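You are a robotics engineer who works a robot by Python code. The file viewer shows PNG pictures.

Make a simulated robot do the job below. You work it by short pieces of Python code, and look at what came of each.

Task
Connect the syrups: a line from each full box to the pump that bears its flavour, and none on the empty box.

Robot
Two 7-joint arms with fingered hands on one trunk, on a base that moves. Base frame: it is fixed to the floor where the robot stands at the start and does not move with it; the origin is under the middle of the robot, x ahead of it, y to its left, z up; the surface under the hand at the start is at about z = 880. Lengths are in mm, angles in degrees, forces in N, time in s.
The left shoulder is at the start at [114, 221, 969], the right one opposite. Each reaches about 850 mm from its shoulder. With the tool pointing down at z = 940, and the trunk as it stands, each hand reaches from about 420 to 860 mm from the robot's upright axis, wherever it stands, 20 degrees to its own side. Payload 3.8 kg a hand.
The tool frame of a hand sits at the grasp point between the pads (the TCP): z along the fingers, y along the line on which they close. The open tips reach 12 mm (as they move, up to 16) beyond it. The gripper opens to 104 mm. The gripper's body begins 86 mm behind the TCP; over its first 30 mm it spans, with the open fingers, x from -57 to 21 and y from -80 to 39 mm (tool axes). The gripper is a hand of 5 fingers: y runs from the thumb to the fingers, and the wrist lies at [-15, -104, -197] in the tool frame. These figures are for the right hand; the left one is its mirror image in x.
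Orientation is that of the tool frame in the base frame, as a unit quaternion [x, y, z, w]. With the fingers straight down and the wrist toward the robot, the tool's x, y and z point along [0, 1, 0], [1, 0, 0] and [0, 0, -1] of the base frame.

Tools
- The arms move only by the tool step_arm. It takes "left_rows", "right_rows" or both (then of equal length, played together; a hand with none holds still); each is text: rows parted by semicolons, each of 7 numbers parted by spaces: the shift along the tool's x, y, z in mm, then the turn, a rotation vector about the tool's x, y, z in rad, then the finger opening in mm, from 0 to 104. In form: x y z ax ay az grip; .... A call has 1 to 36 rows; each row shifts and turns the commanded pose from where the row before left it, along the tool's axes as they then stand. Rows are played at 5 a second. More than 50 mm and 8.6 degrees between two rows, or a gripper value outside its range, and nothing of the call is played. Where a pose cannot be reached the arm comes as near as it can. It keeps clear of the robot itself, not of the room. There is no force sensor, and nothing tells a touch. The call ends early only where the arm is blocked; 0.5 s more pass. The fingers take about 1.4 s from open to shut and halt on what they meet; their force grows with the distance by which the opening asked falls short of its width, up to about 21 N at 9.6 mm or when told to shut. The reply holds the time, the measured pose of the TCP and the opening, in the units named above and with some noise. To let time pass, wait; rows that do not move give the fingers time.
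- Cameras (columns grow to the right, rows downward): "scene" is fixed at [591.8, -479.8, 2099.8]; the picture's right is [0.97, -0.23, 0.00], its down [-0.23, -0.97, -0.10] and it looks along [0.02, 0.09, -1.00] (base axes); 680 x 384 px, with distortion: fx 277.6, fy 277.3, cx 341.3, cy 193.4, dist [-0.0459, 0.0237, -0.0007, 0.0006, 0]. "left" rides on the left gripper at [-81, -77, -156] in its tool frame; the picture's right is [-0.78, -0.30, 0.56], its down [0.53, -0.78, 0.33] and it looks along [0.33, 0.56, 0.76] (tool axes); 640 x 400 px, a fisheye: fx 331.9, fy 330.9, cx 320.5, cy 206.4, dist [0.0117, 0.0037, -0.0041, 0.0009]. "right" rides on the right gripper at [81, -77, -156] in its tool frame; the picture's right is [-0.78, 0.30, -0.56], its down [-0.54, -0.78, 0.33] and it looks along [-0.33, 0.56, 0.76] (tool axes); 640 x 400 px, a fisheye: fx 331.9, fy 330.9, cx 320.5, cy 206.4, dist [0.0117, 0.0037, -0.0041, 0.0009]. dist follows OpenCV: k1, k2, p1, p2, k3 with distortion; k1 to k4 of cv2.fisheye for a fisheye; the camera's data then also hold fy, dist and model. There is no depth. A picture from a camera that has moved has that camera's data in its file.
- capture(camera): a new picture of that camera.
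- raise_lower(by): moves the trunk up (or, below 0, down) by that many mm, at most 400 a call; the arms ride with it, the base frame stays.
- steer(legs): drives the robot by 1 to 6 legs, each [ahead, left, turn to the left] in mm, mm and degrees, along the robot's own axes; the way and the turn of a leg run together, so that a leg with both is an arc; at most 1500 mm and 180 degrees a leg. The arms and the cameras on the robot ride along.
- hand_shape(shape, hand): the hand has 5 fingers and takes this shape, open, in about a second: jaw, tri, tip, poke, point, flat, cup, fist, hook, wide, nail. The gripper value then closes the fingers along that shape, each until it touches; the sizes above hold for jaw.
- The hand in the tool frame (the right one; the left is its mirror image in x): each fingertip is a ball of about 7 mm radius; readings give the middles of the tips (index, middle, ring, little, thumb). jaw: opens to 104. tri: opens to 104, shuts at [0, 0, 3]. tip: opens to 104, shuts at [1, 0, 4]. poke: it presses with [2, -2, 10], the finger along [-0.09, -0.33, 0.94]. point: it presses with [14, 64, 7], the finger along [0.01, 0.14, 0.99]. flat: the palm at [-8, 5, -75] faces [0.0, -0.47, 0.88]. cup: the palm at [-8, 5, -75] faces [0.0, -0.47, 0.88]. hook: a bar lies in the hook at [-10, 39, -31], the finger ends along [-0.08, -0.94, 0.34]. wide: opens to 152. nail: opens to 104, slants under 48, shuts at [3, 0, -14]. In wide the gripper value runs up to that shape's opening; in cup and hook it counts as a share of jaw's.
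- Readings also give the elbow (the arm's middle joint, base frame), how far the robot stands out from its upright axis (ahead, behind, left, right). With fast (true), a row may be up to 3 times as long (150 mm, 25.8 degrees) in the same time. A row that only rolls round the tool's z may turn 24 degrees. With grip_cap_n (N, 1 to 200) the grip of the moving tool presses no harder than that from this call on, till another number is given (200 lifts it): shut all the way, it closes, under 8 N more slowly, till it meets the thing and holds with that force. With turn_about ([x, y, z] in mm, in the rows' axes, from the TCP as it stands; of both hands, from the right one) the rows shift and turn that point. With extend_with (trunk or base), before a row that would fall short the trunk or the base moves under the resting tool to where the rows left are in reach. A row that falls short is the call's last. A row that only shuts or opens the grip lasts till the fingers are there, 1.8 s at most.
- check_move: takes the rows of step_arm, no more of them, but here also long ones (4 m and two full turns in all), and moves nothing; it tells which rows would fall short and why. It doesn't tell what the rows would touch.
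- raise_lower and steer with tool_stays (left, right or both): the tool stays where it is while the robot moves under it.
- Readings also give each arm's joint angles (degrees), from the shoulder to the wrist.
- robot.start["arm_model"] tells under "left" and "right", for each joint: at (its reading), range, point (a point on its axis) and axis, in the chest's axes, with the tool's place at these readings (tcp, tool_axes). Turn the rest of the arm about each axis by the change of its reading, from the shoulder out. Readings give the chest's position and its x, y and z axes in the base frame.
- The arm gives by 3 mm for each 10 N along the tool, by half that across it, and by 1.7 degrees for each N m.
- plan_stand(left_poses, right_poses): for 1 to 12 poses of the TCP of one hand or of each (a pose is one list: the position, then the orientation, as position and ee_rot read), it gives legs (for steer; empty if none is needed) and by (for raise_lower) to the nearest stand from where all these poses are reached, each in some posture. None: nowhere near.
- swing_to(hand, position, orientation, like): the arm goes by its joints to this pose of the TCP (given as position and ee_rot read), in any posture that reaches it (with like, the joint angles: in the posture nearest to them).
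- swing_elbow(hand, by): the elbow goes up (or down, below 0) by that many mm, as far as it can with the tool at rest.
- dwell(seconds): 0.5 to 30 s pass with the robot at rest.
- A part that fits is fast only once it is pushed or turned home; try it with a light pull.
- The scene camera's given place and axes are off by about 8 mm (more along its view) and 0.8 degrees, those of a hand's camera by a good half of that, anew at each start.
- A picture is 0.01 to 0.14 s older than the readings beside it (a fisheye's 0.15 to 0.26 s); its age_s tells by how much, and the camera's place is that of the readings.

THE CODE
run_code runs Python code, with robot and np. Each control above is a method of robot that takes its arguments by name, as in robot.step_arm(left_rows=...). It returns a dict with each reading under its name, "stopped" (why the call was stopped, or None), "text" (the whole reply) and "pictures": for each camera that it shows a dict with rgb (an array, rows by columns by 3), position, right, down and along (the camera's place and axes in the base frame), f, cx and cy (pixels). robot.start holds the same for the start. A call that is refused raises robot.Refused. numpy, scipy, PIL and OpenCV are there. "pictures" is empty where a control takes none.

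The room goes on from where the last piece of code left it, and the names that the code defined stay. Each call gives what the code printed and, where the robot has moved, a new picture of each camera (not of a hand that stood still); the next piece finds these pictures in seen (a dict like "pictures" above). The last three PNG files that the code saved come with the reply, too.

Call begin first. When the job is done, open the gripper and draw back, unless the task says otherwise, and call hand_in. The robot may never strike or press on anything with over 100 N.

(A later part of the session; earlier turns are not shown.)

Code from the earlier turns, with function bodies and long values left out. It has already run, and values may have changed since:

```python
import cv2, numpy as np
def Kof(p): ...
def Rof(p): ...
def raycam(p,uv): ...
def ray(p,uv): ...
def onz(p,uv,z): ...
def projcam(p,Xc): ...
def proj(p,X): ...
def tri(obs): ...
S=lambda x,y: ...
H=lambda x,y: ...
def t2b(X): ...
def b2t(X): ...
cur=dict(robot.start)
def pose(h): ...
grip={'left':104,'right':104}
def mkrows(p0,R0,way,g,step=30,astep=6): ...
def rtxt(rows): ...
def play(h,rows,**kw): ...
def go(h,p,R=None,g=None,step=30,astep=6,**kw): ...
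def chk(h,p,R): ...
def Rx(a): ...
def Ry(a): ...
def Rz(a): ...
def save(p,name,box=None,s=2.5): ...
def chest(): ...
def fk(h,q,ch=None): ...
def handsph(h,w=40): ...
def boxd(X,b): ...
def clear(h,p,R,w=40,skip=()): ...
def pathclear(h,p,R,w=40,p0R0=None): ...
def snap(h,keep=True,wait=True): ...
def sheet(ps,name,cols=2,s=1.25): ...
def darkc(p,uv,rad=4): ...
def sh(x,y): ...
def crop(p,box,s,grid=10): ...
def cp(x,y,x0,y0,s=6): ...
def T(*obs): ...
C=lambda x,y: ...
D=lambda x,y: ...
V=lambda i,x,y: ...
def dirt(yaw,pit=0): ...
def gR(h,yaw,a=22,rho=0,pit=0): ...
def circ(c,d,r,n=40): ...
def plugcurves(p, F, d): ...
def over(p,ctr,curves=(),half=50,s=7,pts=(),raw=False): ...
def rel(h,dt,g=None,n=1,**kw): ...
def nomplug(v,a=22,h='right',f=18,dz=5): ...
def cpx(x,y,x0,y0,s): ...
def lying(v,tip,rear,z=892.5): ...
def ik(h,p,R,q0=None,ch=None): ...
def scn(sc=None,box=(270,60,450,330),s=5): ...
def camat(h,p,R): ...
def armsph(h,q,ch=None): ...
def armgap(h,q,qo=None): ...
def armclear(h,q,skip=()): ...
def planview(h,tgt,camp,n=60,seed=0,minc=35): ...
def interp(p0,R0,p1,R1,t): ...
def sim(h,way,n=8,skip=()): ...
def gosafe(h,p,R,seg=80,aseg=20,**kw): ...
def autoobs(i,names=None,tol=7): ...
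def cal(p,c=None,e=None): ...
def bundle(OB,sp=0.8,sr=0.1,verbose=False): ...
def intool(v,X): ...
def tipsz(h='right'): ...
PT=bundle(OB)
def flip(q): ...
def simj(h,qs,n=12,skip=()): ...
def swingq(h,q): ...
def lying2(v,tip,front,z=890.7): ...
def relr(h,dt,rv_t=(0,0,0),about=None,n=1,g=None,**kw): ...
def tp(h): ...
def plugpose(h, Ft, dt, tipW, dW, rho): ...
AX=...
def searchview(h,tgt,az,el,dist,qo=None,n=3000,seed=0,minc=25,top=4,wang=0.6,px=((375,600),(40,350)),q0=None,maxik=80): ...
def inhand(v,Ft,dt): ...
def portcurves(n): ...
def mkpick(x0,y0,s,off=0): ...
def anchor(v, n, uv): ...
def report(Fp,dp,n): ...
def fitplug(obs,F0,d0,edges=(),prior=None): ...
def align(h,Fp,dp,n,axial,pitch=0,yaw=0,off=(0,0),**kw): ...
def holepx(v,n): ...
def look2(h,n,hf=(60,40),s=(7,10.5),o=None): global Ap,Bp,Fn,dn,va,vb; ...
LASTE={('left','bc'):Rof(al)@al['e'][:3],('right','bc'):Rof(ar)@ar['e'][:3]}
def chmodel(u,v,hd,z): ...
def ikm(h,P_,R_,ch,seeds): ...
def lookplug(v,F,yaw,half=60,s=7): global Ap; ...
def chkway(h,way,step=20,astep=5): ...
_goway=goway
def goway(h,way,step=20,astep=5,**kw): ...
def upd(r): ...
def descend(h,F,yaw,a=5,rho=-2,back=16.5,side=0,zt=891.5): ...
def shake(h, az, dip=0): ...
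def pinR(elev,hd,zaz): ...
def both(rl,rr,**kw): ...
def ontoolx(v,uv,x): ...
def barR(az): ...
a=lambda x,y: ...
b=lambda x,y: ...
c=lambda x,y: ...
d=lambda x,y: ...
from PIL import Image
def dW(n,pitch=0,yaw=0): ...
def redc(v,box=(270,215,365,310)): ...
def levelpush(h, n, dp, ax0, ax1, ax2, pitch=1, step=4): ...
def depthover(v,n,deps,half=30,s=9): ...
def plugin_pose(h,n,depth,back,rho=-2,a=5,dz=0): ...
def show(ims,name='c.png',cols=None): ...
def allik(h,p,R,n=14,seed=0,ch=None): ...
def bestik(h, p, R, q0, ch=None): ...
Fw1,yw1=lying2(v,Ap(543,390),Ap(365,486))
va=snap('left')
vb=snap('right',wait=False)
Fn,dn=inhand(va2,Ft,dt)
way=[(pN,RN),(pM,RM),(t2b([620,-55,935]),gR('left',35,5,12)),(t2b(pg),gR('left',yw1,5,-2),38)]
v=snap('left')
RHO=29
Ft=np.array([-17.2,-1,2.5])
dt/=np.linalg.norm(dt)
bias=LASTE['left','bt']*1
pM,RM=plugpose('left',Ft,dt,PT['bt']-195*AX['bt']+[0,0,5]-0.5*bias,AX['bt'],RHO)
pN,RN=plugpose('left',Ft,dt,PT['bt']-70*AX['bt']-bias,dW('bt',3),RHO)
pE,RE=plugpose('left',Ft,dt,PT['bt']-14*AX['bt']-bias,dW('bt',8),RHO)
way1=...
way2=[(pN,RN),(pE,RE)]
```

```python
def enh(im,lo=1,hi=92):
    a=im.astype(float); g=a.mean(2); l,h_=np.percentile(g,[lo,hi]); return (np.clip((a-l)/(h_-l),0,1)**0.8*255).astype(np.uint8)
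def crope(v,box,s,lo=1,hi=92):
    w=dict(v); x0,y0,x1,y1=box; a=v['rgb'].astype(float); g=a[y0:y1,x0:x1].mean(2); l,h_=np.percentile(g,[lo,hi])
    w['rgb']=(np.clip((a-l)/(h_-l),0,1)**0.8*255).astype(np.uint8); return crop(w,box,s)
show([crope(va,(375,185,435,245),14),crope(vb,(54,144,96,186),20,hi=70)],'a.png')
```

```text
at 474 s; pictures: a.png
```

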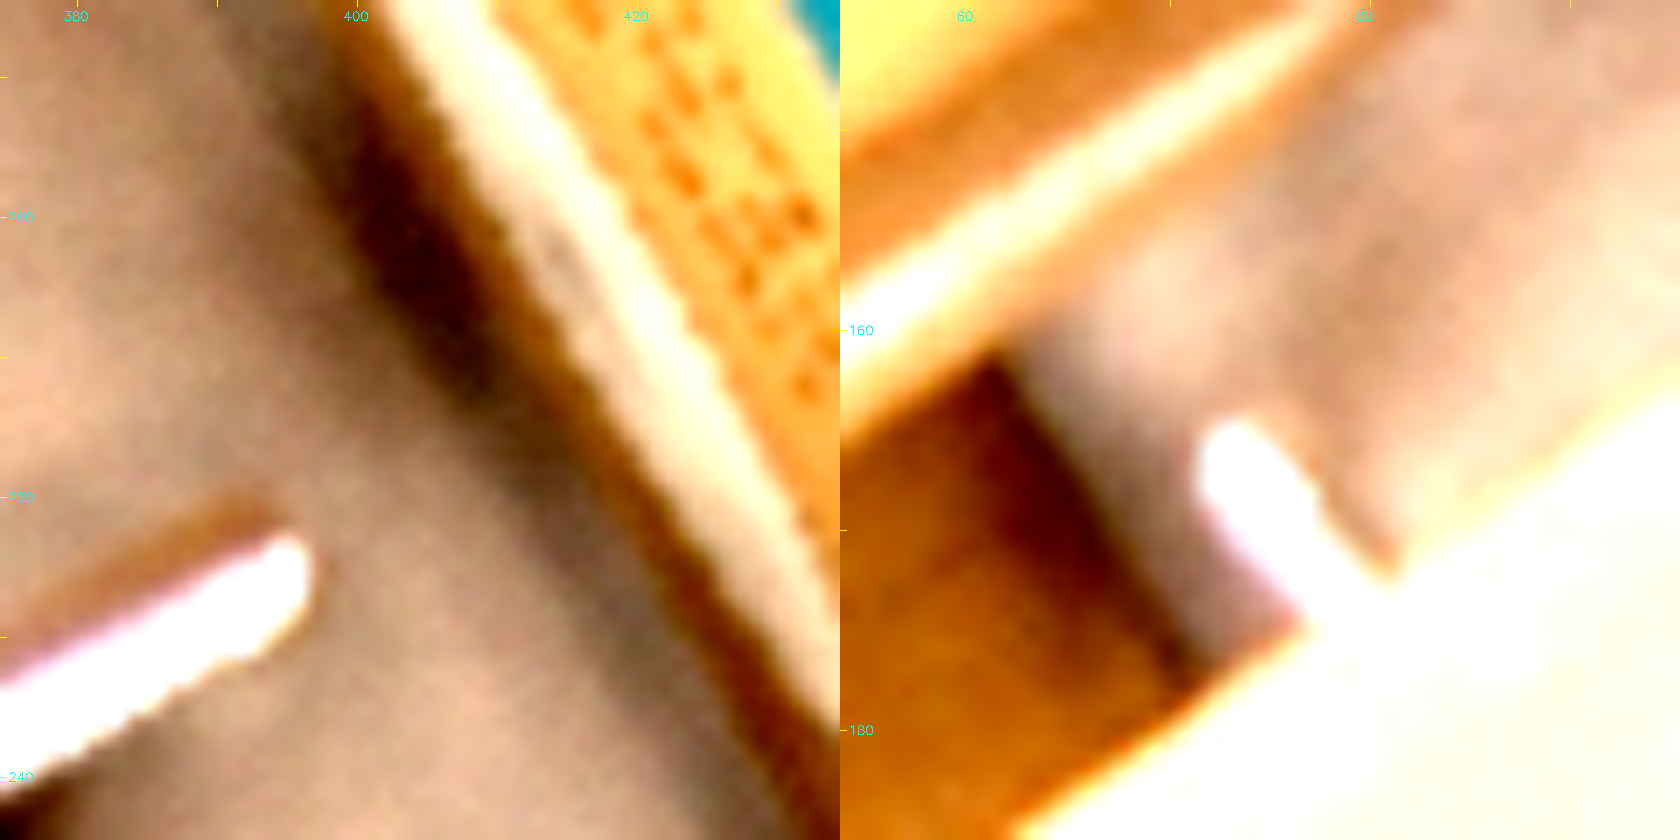

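```python
A=anchor(va,'bt',(417.3,205.8)); B=anchor(vb,'bt',Bp(1051,177))
Fp,dp=fitplug([(A,27,(392.0,225.3)),(A,0,Ap(303,490)),(B,27,(73.75,167.1))],Fn+LASTE['left','bt'],dn,edges=[(A,10,Ap(100,470))],prior=[3,3,1.2,0.2,0.04])
report(Fp,dp,'bt')
sh=Rof(va)@A['e'][:3]
Ft,dt=intool(va,Fp-sh),va['tR'].T@dp; print(Ft,dt)
LASTE['left','bt']=sh; LASTE['right','bt']=Rof(vb)@B['e'][:3]
def enter(h,n,Fp,dp,depth=4.0):
    ax=AX[n]; t=Fp+30*dp-PT[n]; a0=t@ax; off=t-a0*ax; p,R=pose(h); L=depth-a0
    ds=[-off+0.25*L*ax,0.25*L*ax,0.2*L*ax,0.15*L*ax,0.15*L*ax]
    play(h,[list(R.T@d)+[0,0,0,grip[h]] for d in ds]); tp(h)
t=Fp+30*dp-PT['bt']
assert np.linalg.norm(t-(t@AX['bt'])*AX['bt'])<5
enter('left','bt',Fp,dp,4.0)
look2('left','bt',hf=(70,40),s=(6,10.5)); report(Fn+sh,dn,'bt')
```

```text
left anchor shift [ 0.31  2.82 -0.09]
right anchor shift [-0.48 -0.36 -0.69]
res px [ 0.6 -0.  -0.7 -0.3  0.1  0.2  0.2]
tip (axial,left,up) [-13.37  -2.4   -2.15] yaw -1.8 pitch 8.4 front [-43.04  -1.48  -6.53]
[-16.32  -3.03   3.81] [-1.   -0.03  0.07]
left w 16.3 [ -8.8  13.9   3.8   9.5  15.3   4.4  -0.3 -15.9   3.8] t 475.6
crop origin 299 171 scale 6
crop origin 32 125 scale 10.5
tip (axial,left,up) [ 3.73 -0.15  0.87] yaw -1.8 pitch 8.3 front [-25.94   0.78  -3.46]
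at 476 s; pictures: scene, left, c.png, d.png
```

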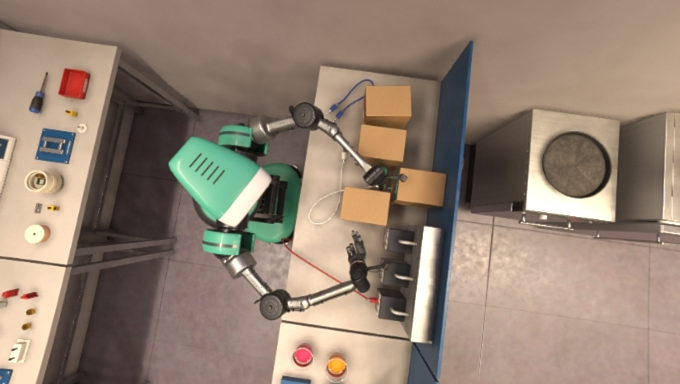

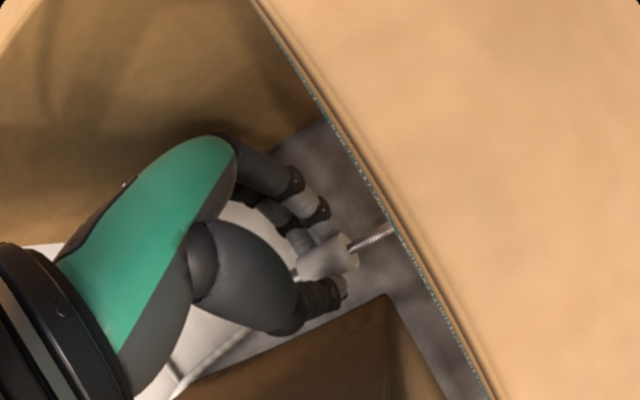

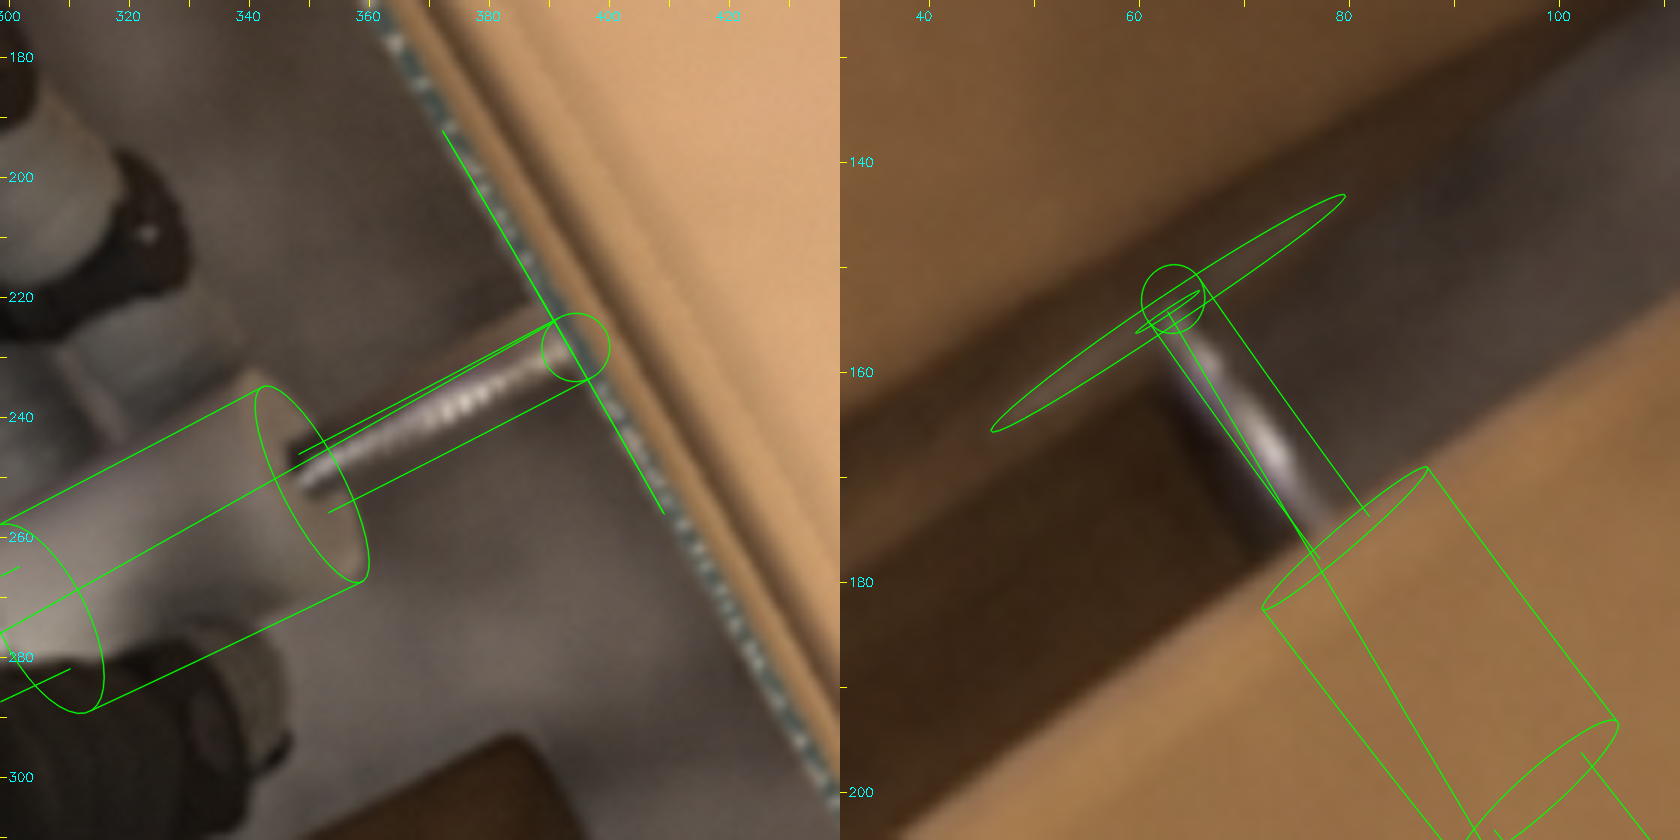

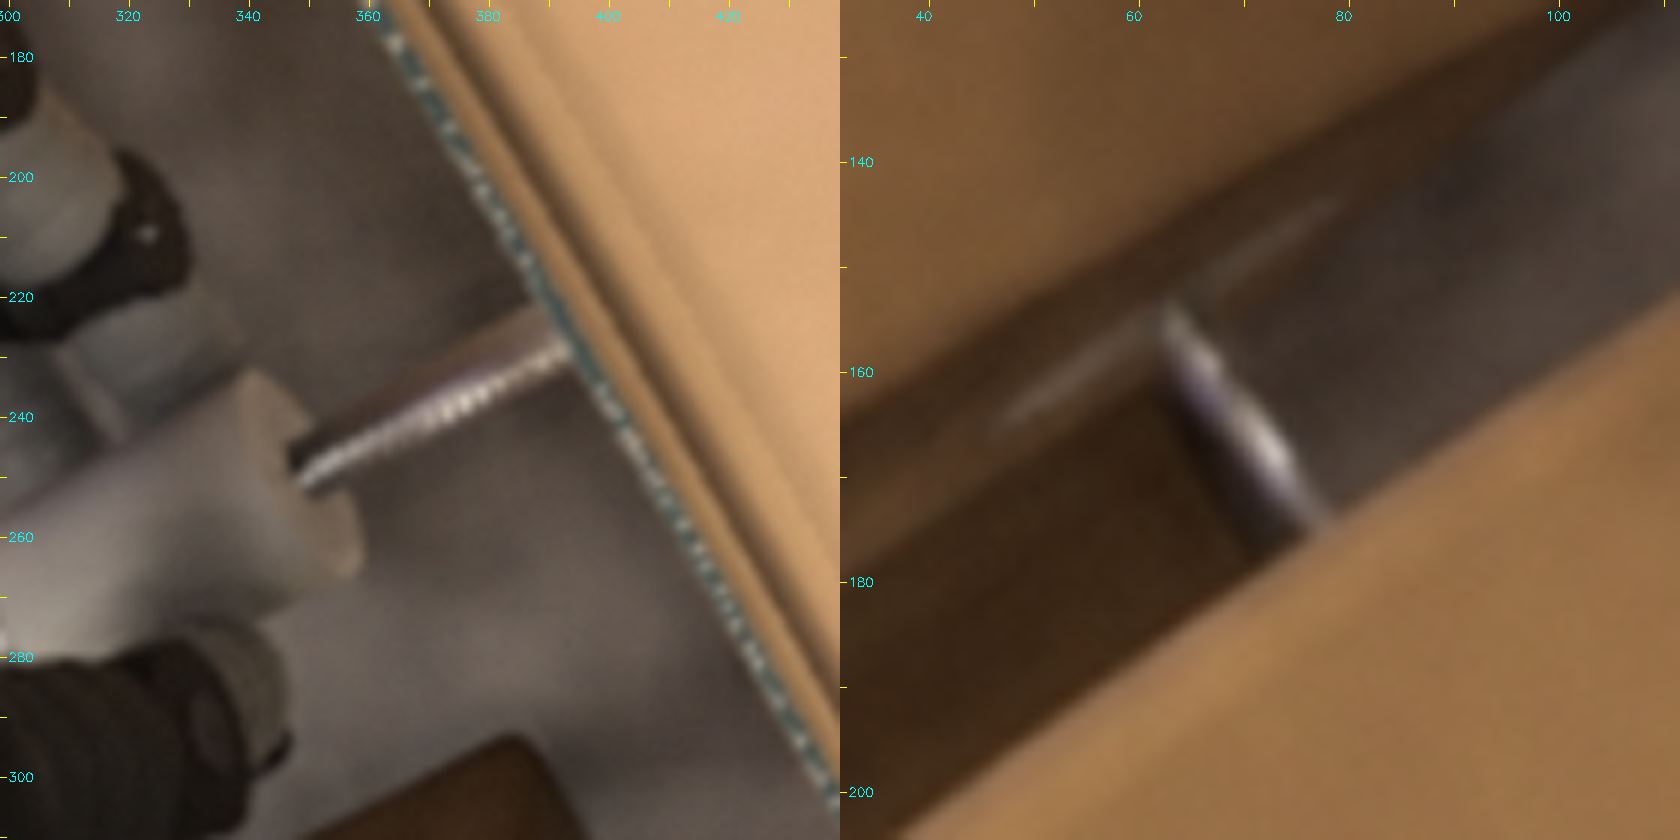

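```python
levelpush('left','bt',dW('bt',7,-2),3.7,7,21,pitch=0.5)
ax=b2t(AX['bt'])
rel('left',5*ax,n=2,grip_cap_n=14); tp('left')
va=snap('left'); vb=snap('right',wait=False); vb['e']=np.r_[Rof(vb).T@LASTE['right','bt'],0,0,0]
Fn,dn=inhand(va,Ft,dt); report(Fn+sh,dn,'bt')
show([over(vb,PT['bt']-10*AX['bt'],plugcurves(cal(vb),Fn+sh,dn)+portcurves('bt'),half=30,s=13),crope(vb,(38,130,98,190),13,hi=98)],'a.png')
```

```text
err [-3.04 -0.97  1.21]
left w 16.5 [ -9.2  15.    4.4   9.4  14.4   2.5  -0.3 -15.9   3.8] t 477.8
left at(t) [900.06 -62.71 925.7 ] moved [ 5.2  -0.15 -0.4 ] w 17.4
left w 17.4 [ -8.3  14.7   4.2   7.9  15.4   2.7   0.9 -14.6   2.1] t 478.5
tip (axial,left,up) [23.55 -1.34  1.6 ] yaw 0.1 pitch 1.8 front [-6.43 -1.42  0.66]
crop origin 38 132 scale 13
at 479 s; pictures: scene, left, a.png
```

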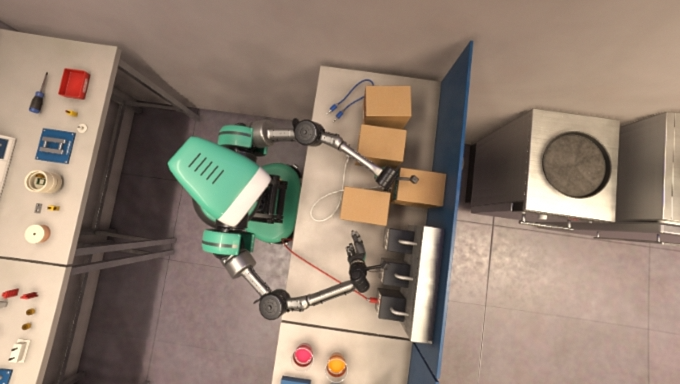

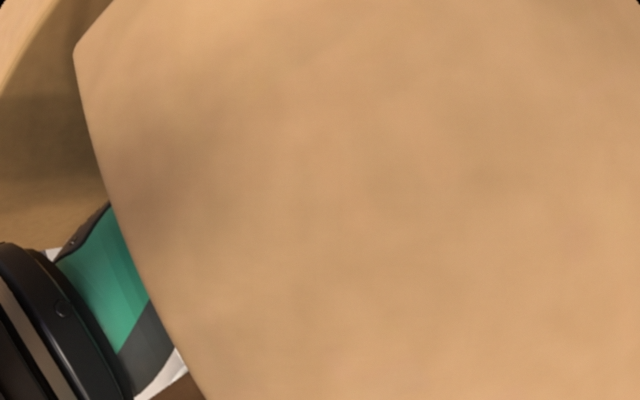

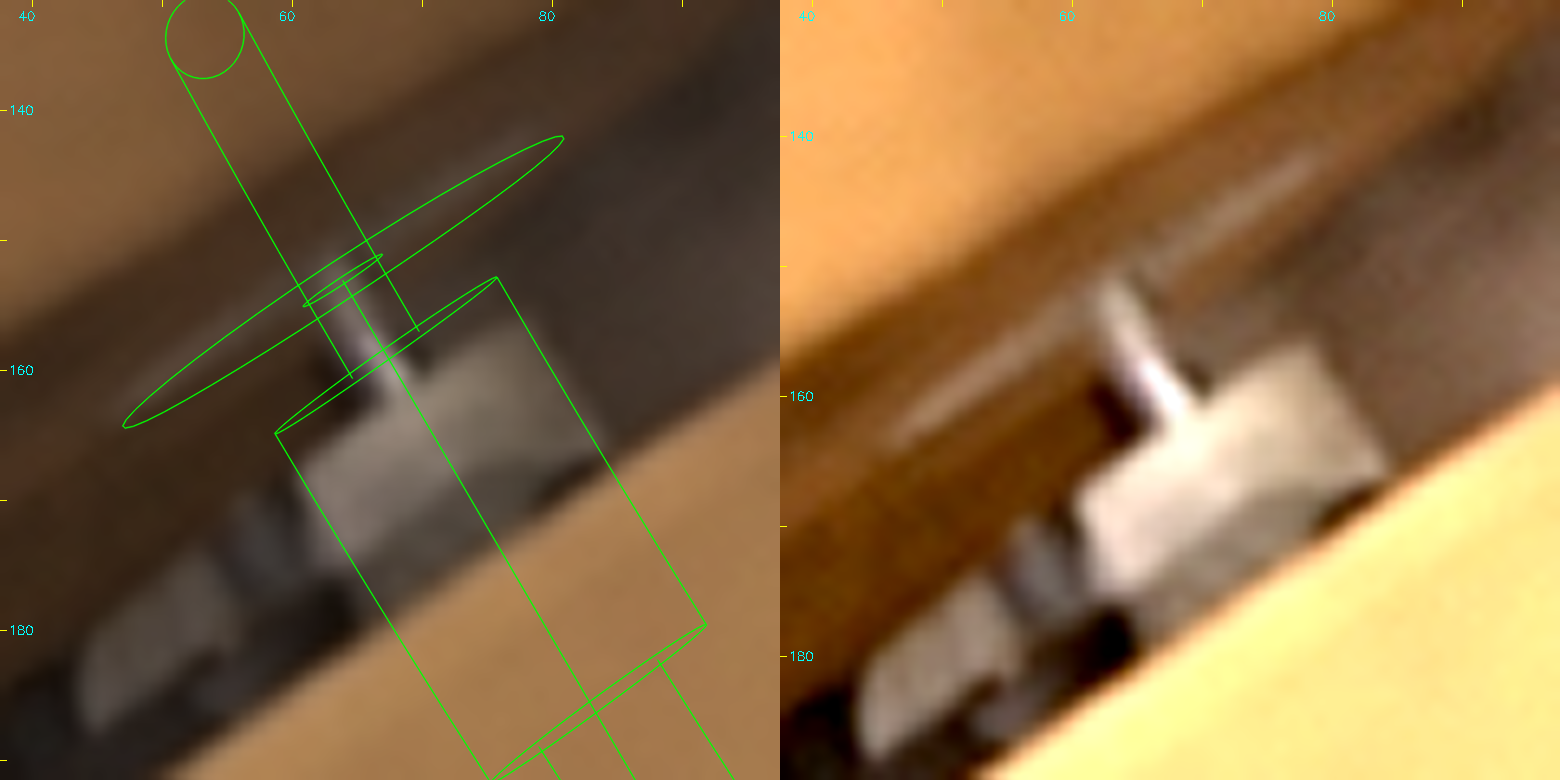

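```python
ims=[crope(vb,(38,130,98,190),10,hi=98)]
for d in (5,4.5):
    rel('left',d*ax,n=2); tp('left'); vb=snap('right'); ims.append(crope(vb,(38,130,98,190),10,hi=98)); print(b2t(pose('left')[0]))
show(ims,'a.png')
```

```text
left at(t) [901.14 -62.19 927.7 ] moved [0.96 0.58 2.1 ] w 17.4
left w 17.4 [ -8.3  14.7   4.2   8.2  15.2   3.4   2.1 -14.9   1.6] t 479.7
[902.76 -62.21 927.6 ]
left at(t) [908.61 -62.96 926.  ] moved [ 5.86 -0.75 -1.6 ] w 18.0
left w 18.0 [ -8.3  14.7   4.2   8.2  15.2   3.4   0.2 -15.2   1.7] t 481.1
[908.61 -62.96 926.  ]
at 482 s; pictures: scene, left, a.png
```

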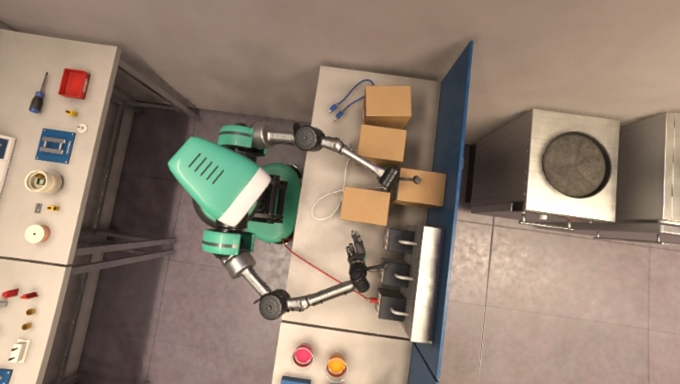

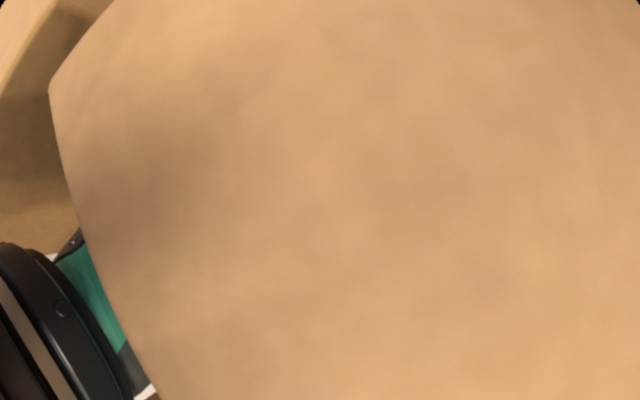

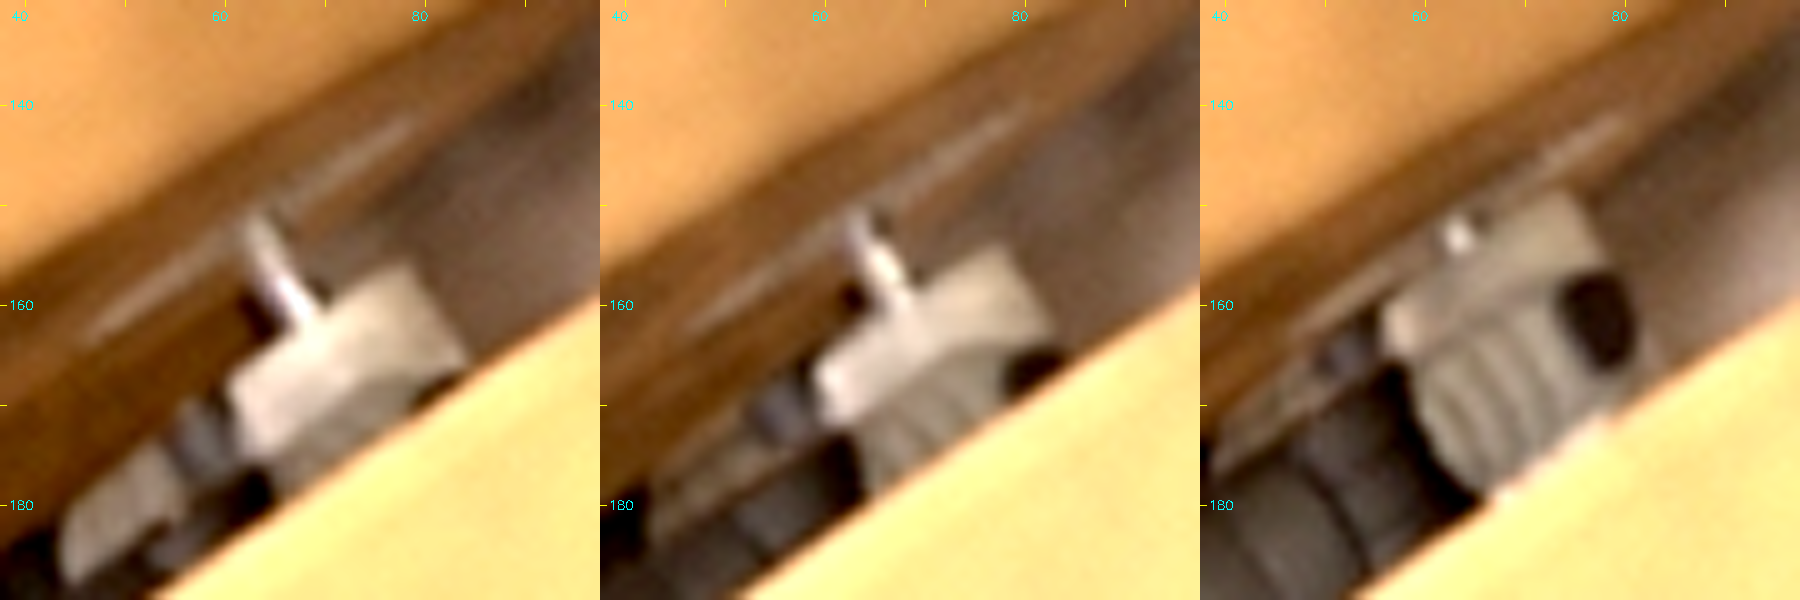

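```python
rel('left',-2*ax)
play('left',[[0,0,0,0,0,0,27]])
vb=snap('right'); ims=[crope(vb,(38,130,98,190),8,hi=98)]; print(b2t(pose('left')[0]))
rel('left',-10.5*ax,n=3)
play('left',[[0,0,0,0,0,0,0]],grip_cap_n=20); tp('left')
vb=snap('right'); ims.append(crope(vb,(38,130,98,190),8,hi=98)); print(b2t(pose('left')[0]))
for d in (4,4):
    rel('left',d*ax,n=2); tp('left'); vb=snap('right'); ims.append(crope(vb,(38,130,98,190),8,hi=98)); print(b2t(pose('left')[0]))
show(ims,'a.png',cols=4)
```

```text
left at(t) [908.2  -63.01 925.9 ] moved [-0.41 -0.05 -0.1 ] w 18.0
[910.16 -63.65 926.6 ]
left at(t) [901.1  -64.03 924.1 ] moved [-9.07 -0.37 -2.5 ] w 27.5
left w 13.6 [ -7.7  13.4   4.4   9.   12.8   2.9   0.3 -15.3   3.1] t 486.4
[899.98 -62.53 924.3 ]
left at(t) [901.13 -62.73 924.2 ] moved [ 1.15 -0.2  -0.1 ] w 13.3
left w 13.3 [ -8.7  12.6   4.2   9.   12.8   2.9   1.6 -15.1   2.8] t 487.7
[901.13 -62.73 924.2 ]
left at(t) [903.93 -63.59 924.8 ] moved [ 2.79 -0.86  0.6 ] w 13.3
left w 13.3 [ -8.7  12.6   4.2   9.   12.8   2.9   1.6 -15.1   2.8] t 488.9
[904.24 -63.57 924.8 ]
at 489 s; pictures: scene, left, a.png
```

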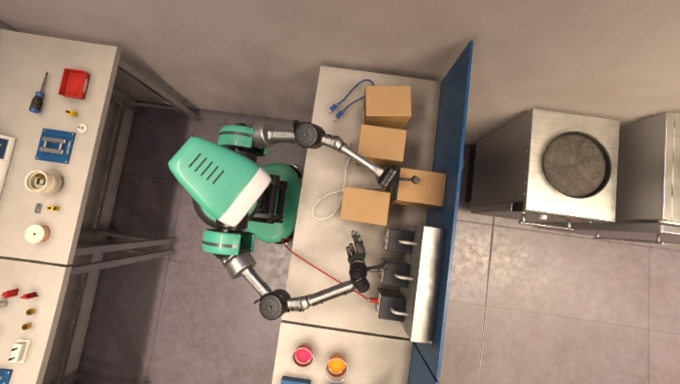

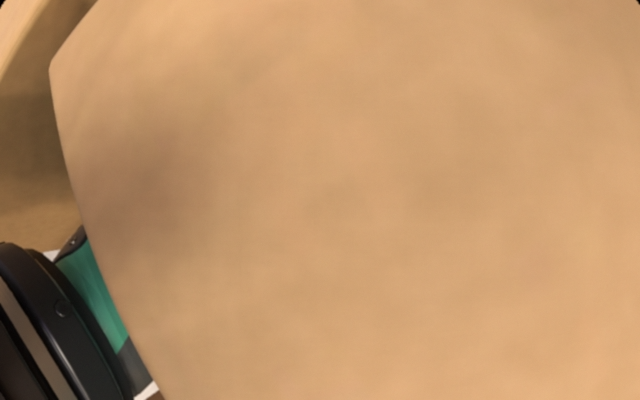

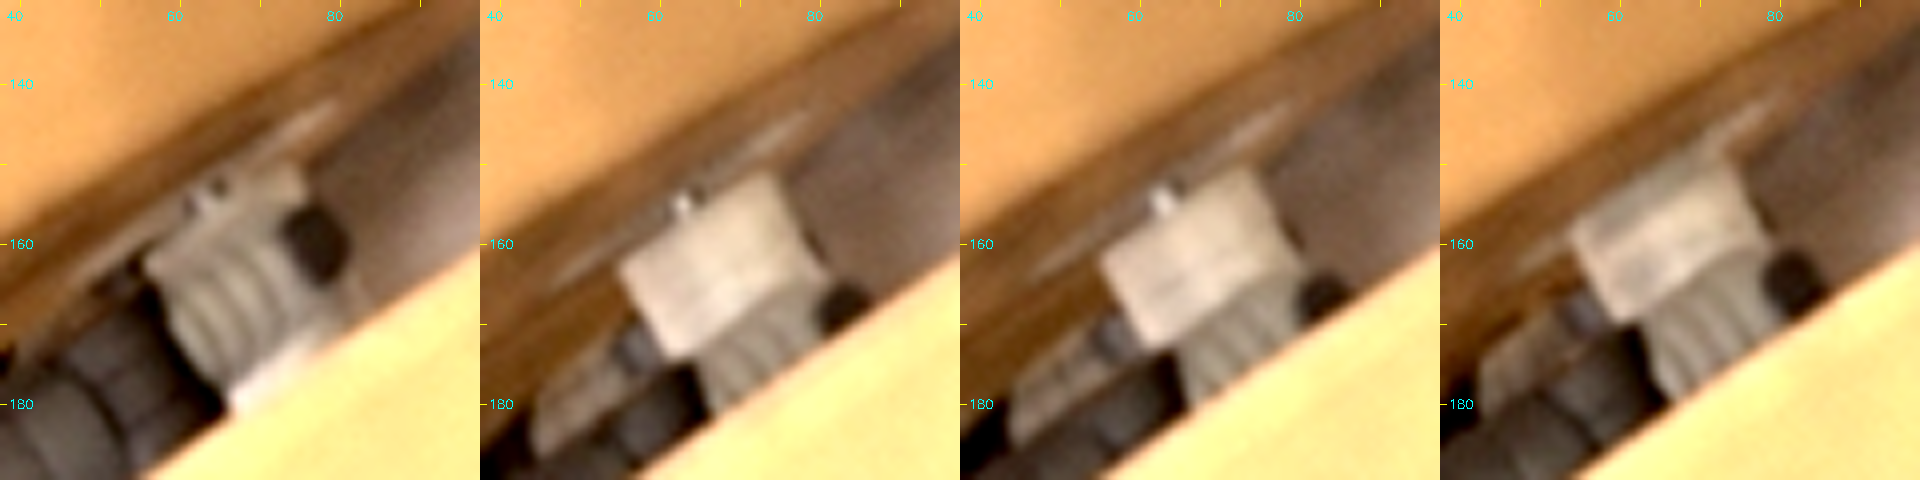

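```python
ims=[]
for d in (2.5,-10.5):
    rel('left',d*ax,n=3); vb=snap('right'); ims.append(crope(vb,(38,130,98,190),8,hi=98)); print(b2t(pose('left')[0]))
rel('left',6*ax,n=2); rel('left',-2*ax)
play('left',[[0,0,0,0,0,0,27]])
rel('left',-22*ax+[0,2,4],n=4)
rel('left',-30*ax+[0,1,26],n=4)
va=snap('left'); vb=snap('right',wait=False); ims.append(crope(vb,(38,130,98,190),8,hi=98))
show(ims,'a.png',cols=4)
va['e']=np.r_[Rof(va).T@LASTE['left','bt'],0,0,0]
show(depthover(va,'bt',(30,),half=55,s=7)+[over(va,PT['bt']-25*AX['bt'],half=55,s=7)],'b.png')
```

```text
left at(t) [906.72 -61.66 924.7 ] moved [ 2.48  1.92 -0.1 ] w 13.2
[906.76 -61.75 924.6 ]
left at(t) [901.92 -63.39 924.  ] moved [-4.83 -1.64 -0.6 ] w 13.0
[901.48 -63.35 923.9 ]
left at(t) [903.41 -63.36 924.2 ] moved [ 1.93 -0.01  0.3 ] w 11.9
left at(t) [903.29 -63.61 924.  ] moved [-0.12 -0.26 -0.2 ] w 12.8
left at(t) [882.12 -60.07 929.8 ] moved [-22.15   3.28   6.3 ] w 26.4
left at(t) [852.14 -57.33 954.5 ] moved [-29.97   2.74  24.7 ] w 26.4
crop origin 344 168 scale 7
crop origin 344 168 scale 7
at 498 s; pictures: scene, left, a.png, b.png
```

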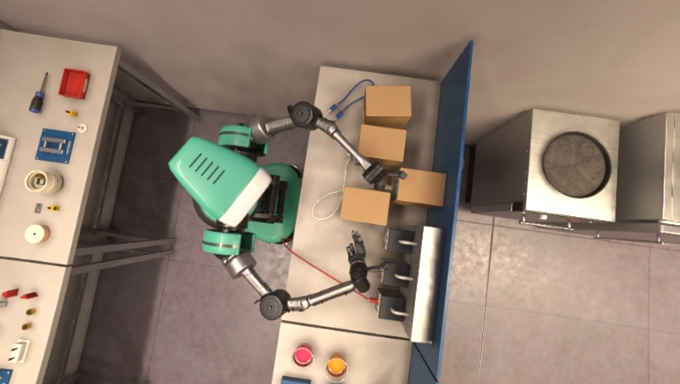

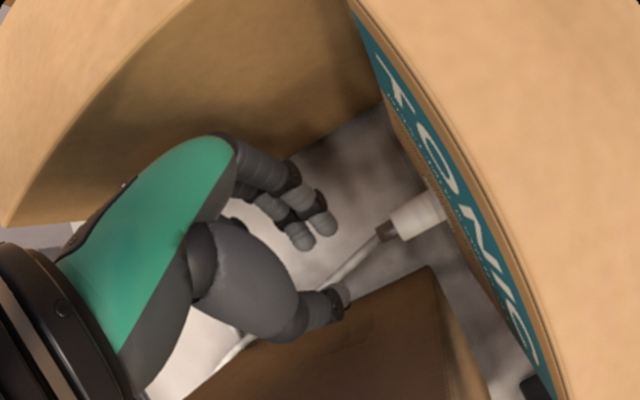

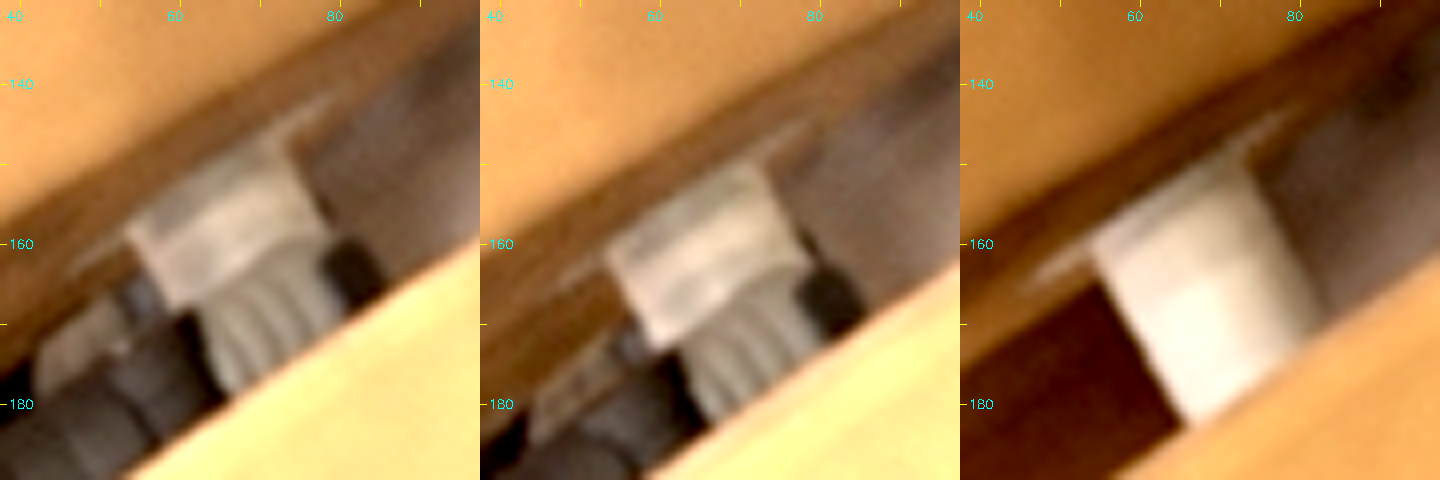

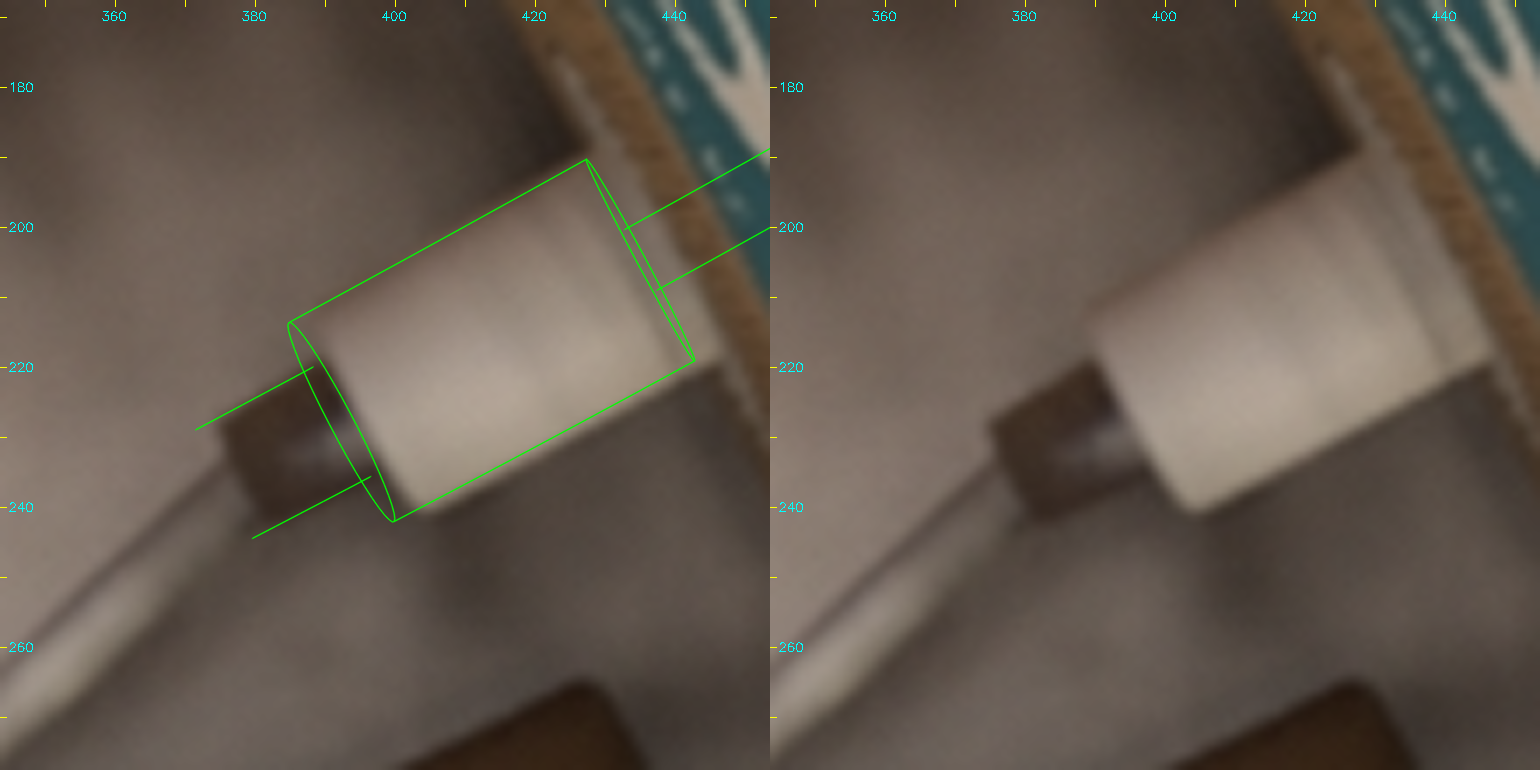

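```python
p0,R0=pose('left')
goway('left',[(t2b([780,-56,975]),R0),(t2b([690,-54,985]),R0)],step=20)
va=snap('left'); Image.fromarray(va['rgb']).resize((1280,800),Image.LANCZOS).save('a.png')
sc=scn(box=(280,90,420,320),s=6)
```

```text
left at [690.18 -54.8  987.  ] err [ 0.18 -0.8   2.  ] ang 0.00 elbow [ 494.41  226.1  1143.8 ] q [143.9, 40.4, -96.4, 104.3, -67.8, 104.5, -24.3]
at 501 s; pictures: scene, left, a.png, s.png
```

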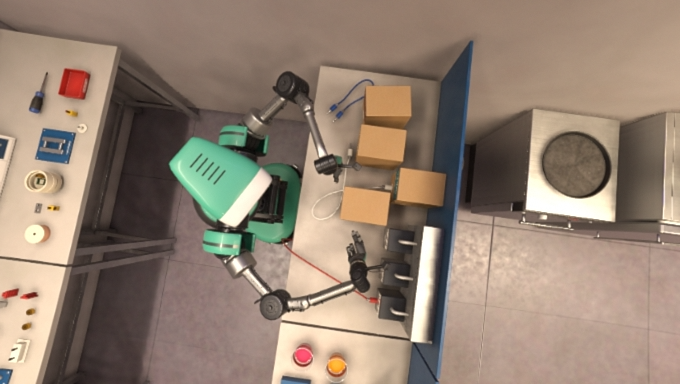

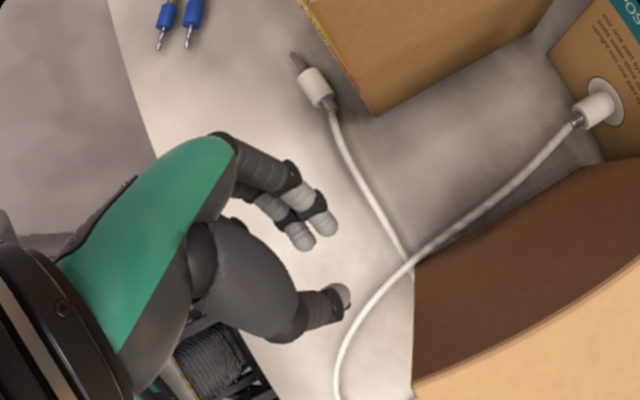

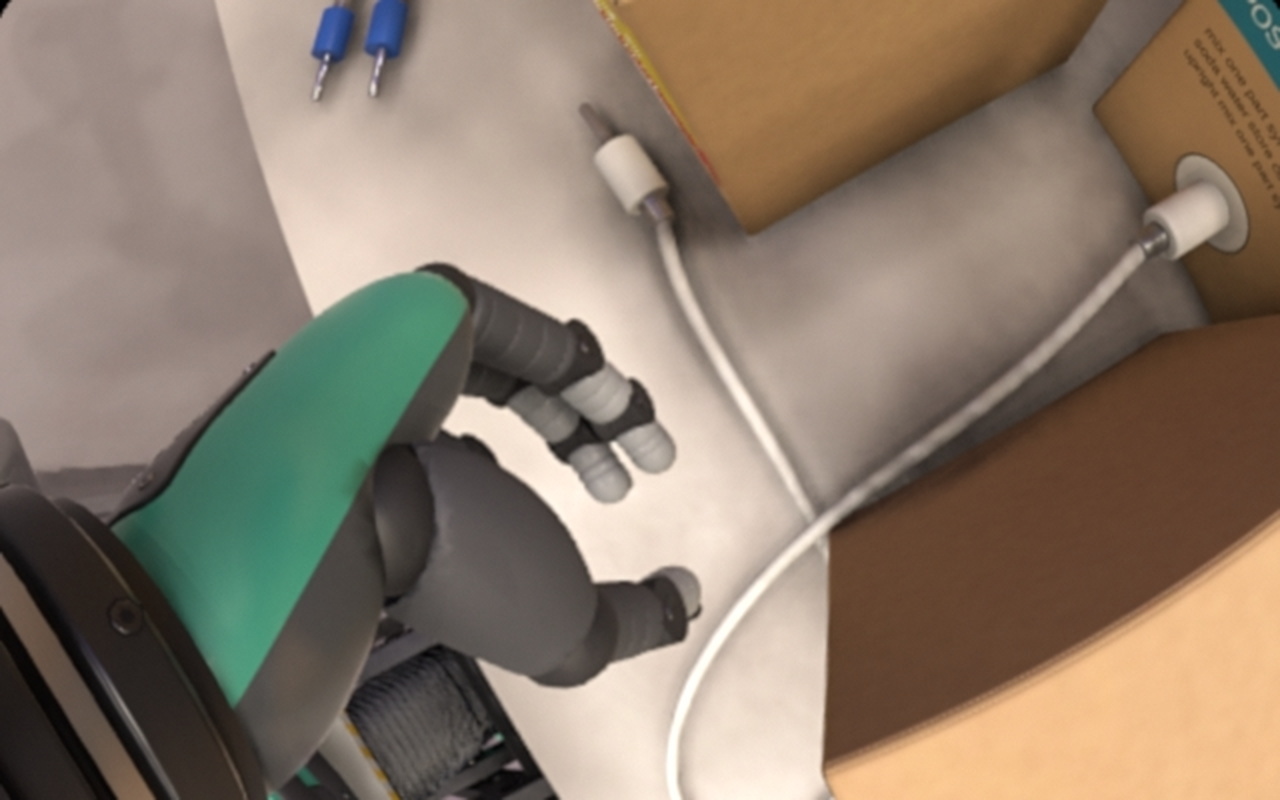

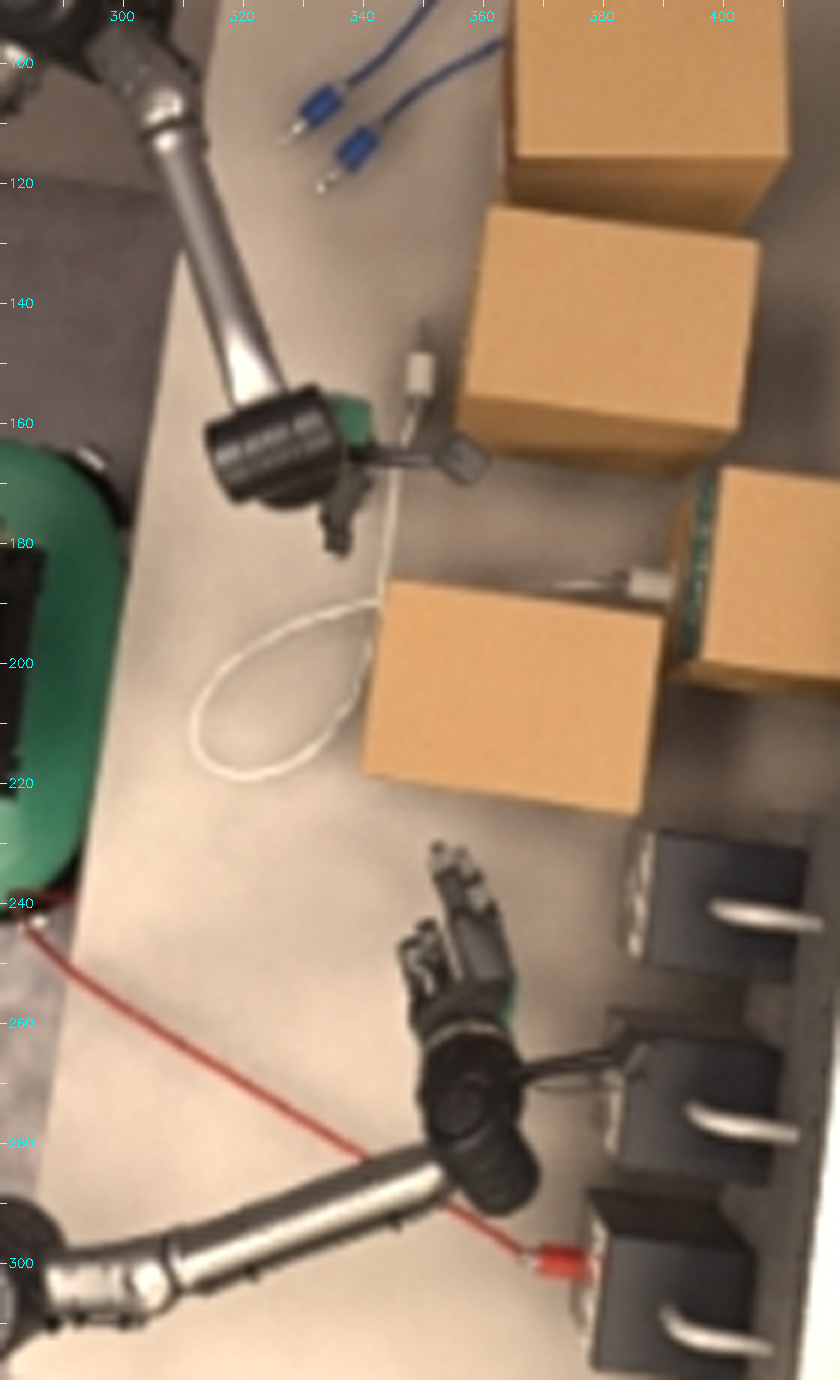

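```python
Fw2,yw2=lying2(va,(294.5,55.5),(308,74)); print(Fw2,yw2)
print(b2t(onz(cal(va),np.array([(668,250),(740,390),(815,530),(740,610),(690,690),(672,780)])/2-.25,884)))
def sc2t(pts,z=884): return b2t(onz(sc,np.array(pts,float),z))+[13,5,0]
def S6(x,y): return (280+x/6-.5,90+y/6-.5)
print(sc2t([S6(*p) for p in [(380,602),(300,622),(230,665),(194,735),(215,770),(260,778),(320,745),(360,690),(421,352),(70,965),(360,1160),(520,1252)]]).round())
Rh=gR('right',90,0,-1)
p0,R0=pose('right')
way=[(t2b([740,-330,985]),interp(p0,R0,p0,Rh,0.4)[1]),(t2b([650,-290,960]),Rh),(t2b([635,-190,950]),Rh),(t2b([635,-190,891]),Rh),(t2b([635,-290,891]),Rh),(t2b([715,-420,891]),gR('right',72,0,-1))]
sim('right',way); print(chkway('right',way))
```

```text
len 24.159205390185054
[730.26  86.98 890.7 ] 92.82735329950651
[[ 725.09   36.74  884.  ]
 [ 721.13  -31.66  884.  ]
 [ 719.91  -98.98  884.  ]
 [ 674.12 -115.82  884.  ]
 [ 634.31 -141.08  884.  ]
 [ 601.14 -182.58  884.  ]]
[[ 726.  -98.  884.]
 [ 670. -121.  884.]
 [ 623. -159.  884.]
 [ 605. -213.  884.]
 [ 624. -237.  884.]
 [ 657. -238.  884.]
 [ 697. -208.  884.]
 [ 720. -164.  884.]
 [ 731.   92.  884.]
 [ 540. -390.  884.]
 [ 767. -498.  884.]
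 [ 888. -546.  884.]]
to [ 740. -330.  985.] ikerr 0.0 gap 198 (np.float64(38.5), 'lemon') elbow vmax -568 q [132.  53. -89.  92. 112. -94.  79.]
to [ 650. -290.  960.] ikerr 0.0 gap 113 (np.float64(45.2), 'lemon') elbow vmax -605 q [140.  58. -89. 134.  84. -90.  77.]
to [ 635. -190.  950.] ikerr 0.0 gap 62 (np.float64(21.4), 'lemon') elbow vmax -534 q [140.  37. -89. 129.  84. -91.  93.]
to [ 635. -190.  891.] ikerr 0.0 gap 64 (np.float64(-1.6), 'table') elbow vmax -533 q [135.  36. -95. 133.  75. -88.  98.]
to [ 635. -290.  891.] ikerr 3.9 gap 90 (np.float64(-1.6), 'table') elbow vmax -546 q [ 149.   59. -109.  142.   77.  -79.   85.]
to [ 715. -420.  891.] ikerr 0.6 gap 147 (np.float64(-1.6), 'table') elbow vmax -629 q [ 149.   72. -117.  130.   70.  -82.   76.]
True
at 501 s; pictures: scene
```

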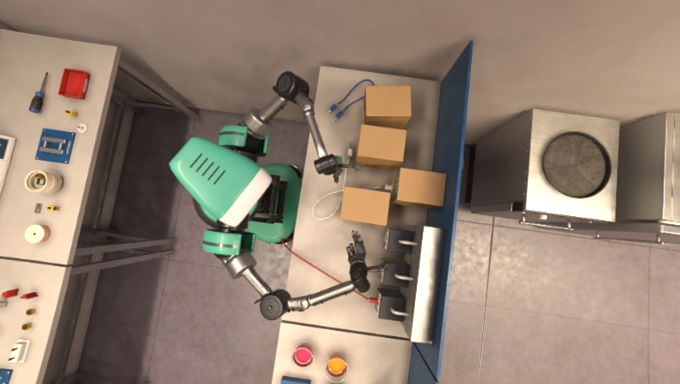

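```python
rel('right',[-10,-25,10],n=2)
r=upd(robot.raise_lower(by=120)); print(r['stopped'],b2t(cur['chest position']))
p0,R0=pose('left'); goway('left',[(t2b([665,10,1100]),R0)],step=25)
p0,R0=pose('right')
way=[(t2b([700,-330,1040]),interp(p0,R0,p0,Rh,0.6)[1]),(t2b([650,-260,980]),Rh),(t2b([648,-200,935]),Rh)]
sim('right',way)
goway('right',way[:2]+[(way[2][0],Rh,30)],step=22,astep=6)
v=snap('right'); Image.fromarray(v['rgb']).resize((1280,800),Image.LANCZOS).save('a.png')
tipsW=v['tp']+v['tips'][[0,1,4]]@v['tR'].T; print(b2t(tipsW)); tipsW[:,2]=884
show([over(v,t2b([650,-190,884]),half=150,s=3,pts=tipsW)])
```

```text
right at(t) [ 779.12 -300.44  970.8 ] moved [-10.46 -25.76   9.2 ] w 9.5
None [ 211.01 -166.86 1148.  ]
left at [ 662.97   11.34 1101.6 ] err [-2.03  1.34  1.6 ] ang 0.32 elbow [ 435.01  265.32 1225.6 ] q [121.5, 50.1, -87.3, 105.3, -78.4, 109.5, -32.1]
to [ 700. -330. 1040.] ikerr 0.0 gap 254 (np.float64(67.2), 'lemon') elbow vmax -527 q [  83.   51.  -52.  105.   79. -101.   73.]
to [ 650. -260.  980.] ikerr 0.0 gap 154 (np.float64(21.3), 'lemon') elbow vmax -583 q [ 80.  48. -66. 131.  50. -97.  74.]
to [ 648. -200.  935.] ikerr 0.0 gap 113 (np.float64(13.4), 'lemon') elbow vmax -534 q [ 78.  37. -73. 126.  41. -98.  80.]
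right at [ 647.7  -199.75  936.7 ] err [-0.3   0.25  1.7 ] ang 0.34 elbow [ 494.83 -535.65 1072.1 ] q [80.4, 37.0, -75.3, 126.0, 42.3, -97.2, 80.8]
[[ 670.15 -191.64  933.51]
 [ 670.15 -208.24  933.36]
 [ 624.35 -198.91  933.35]]
crop origin 116 100 scale 3
at 510 s; pictures: scene, right, left, a.png, c.png
```

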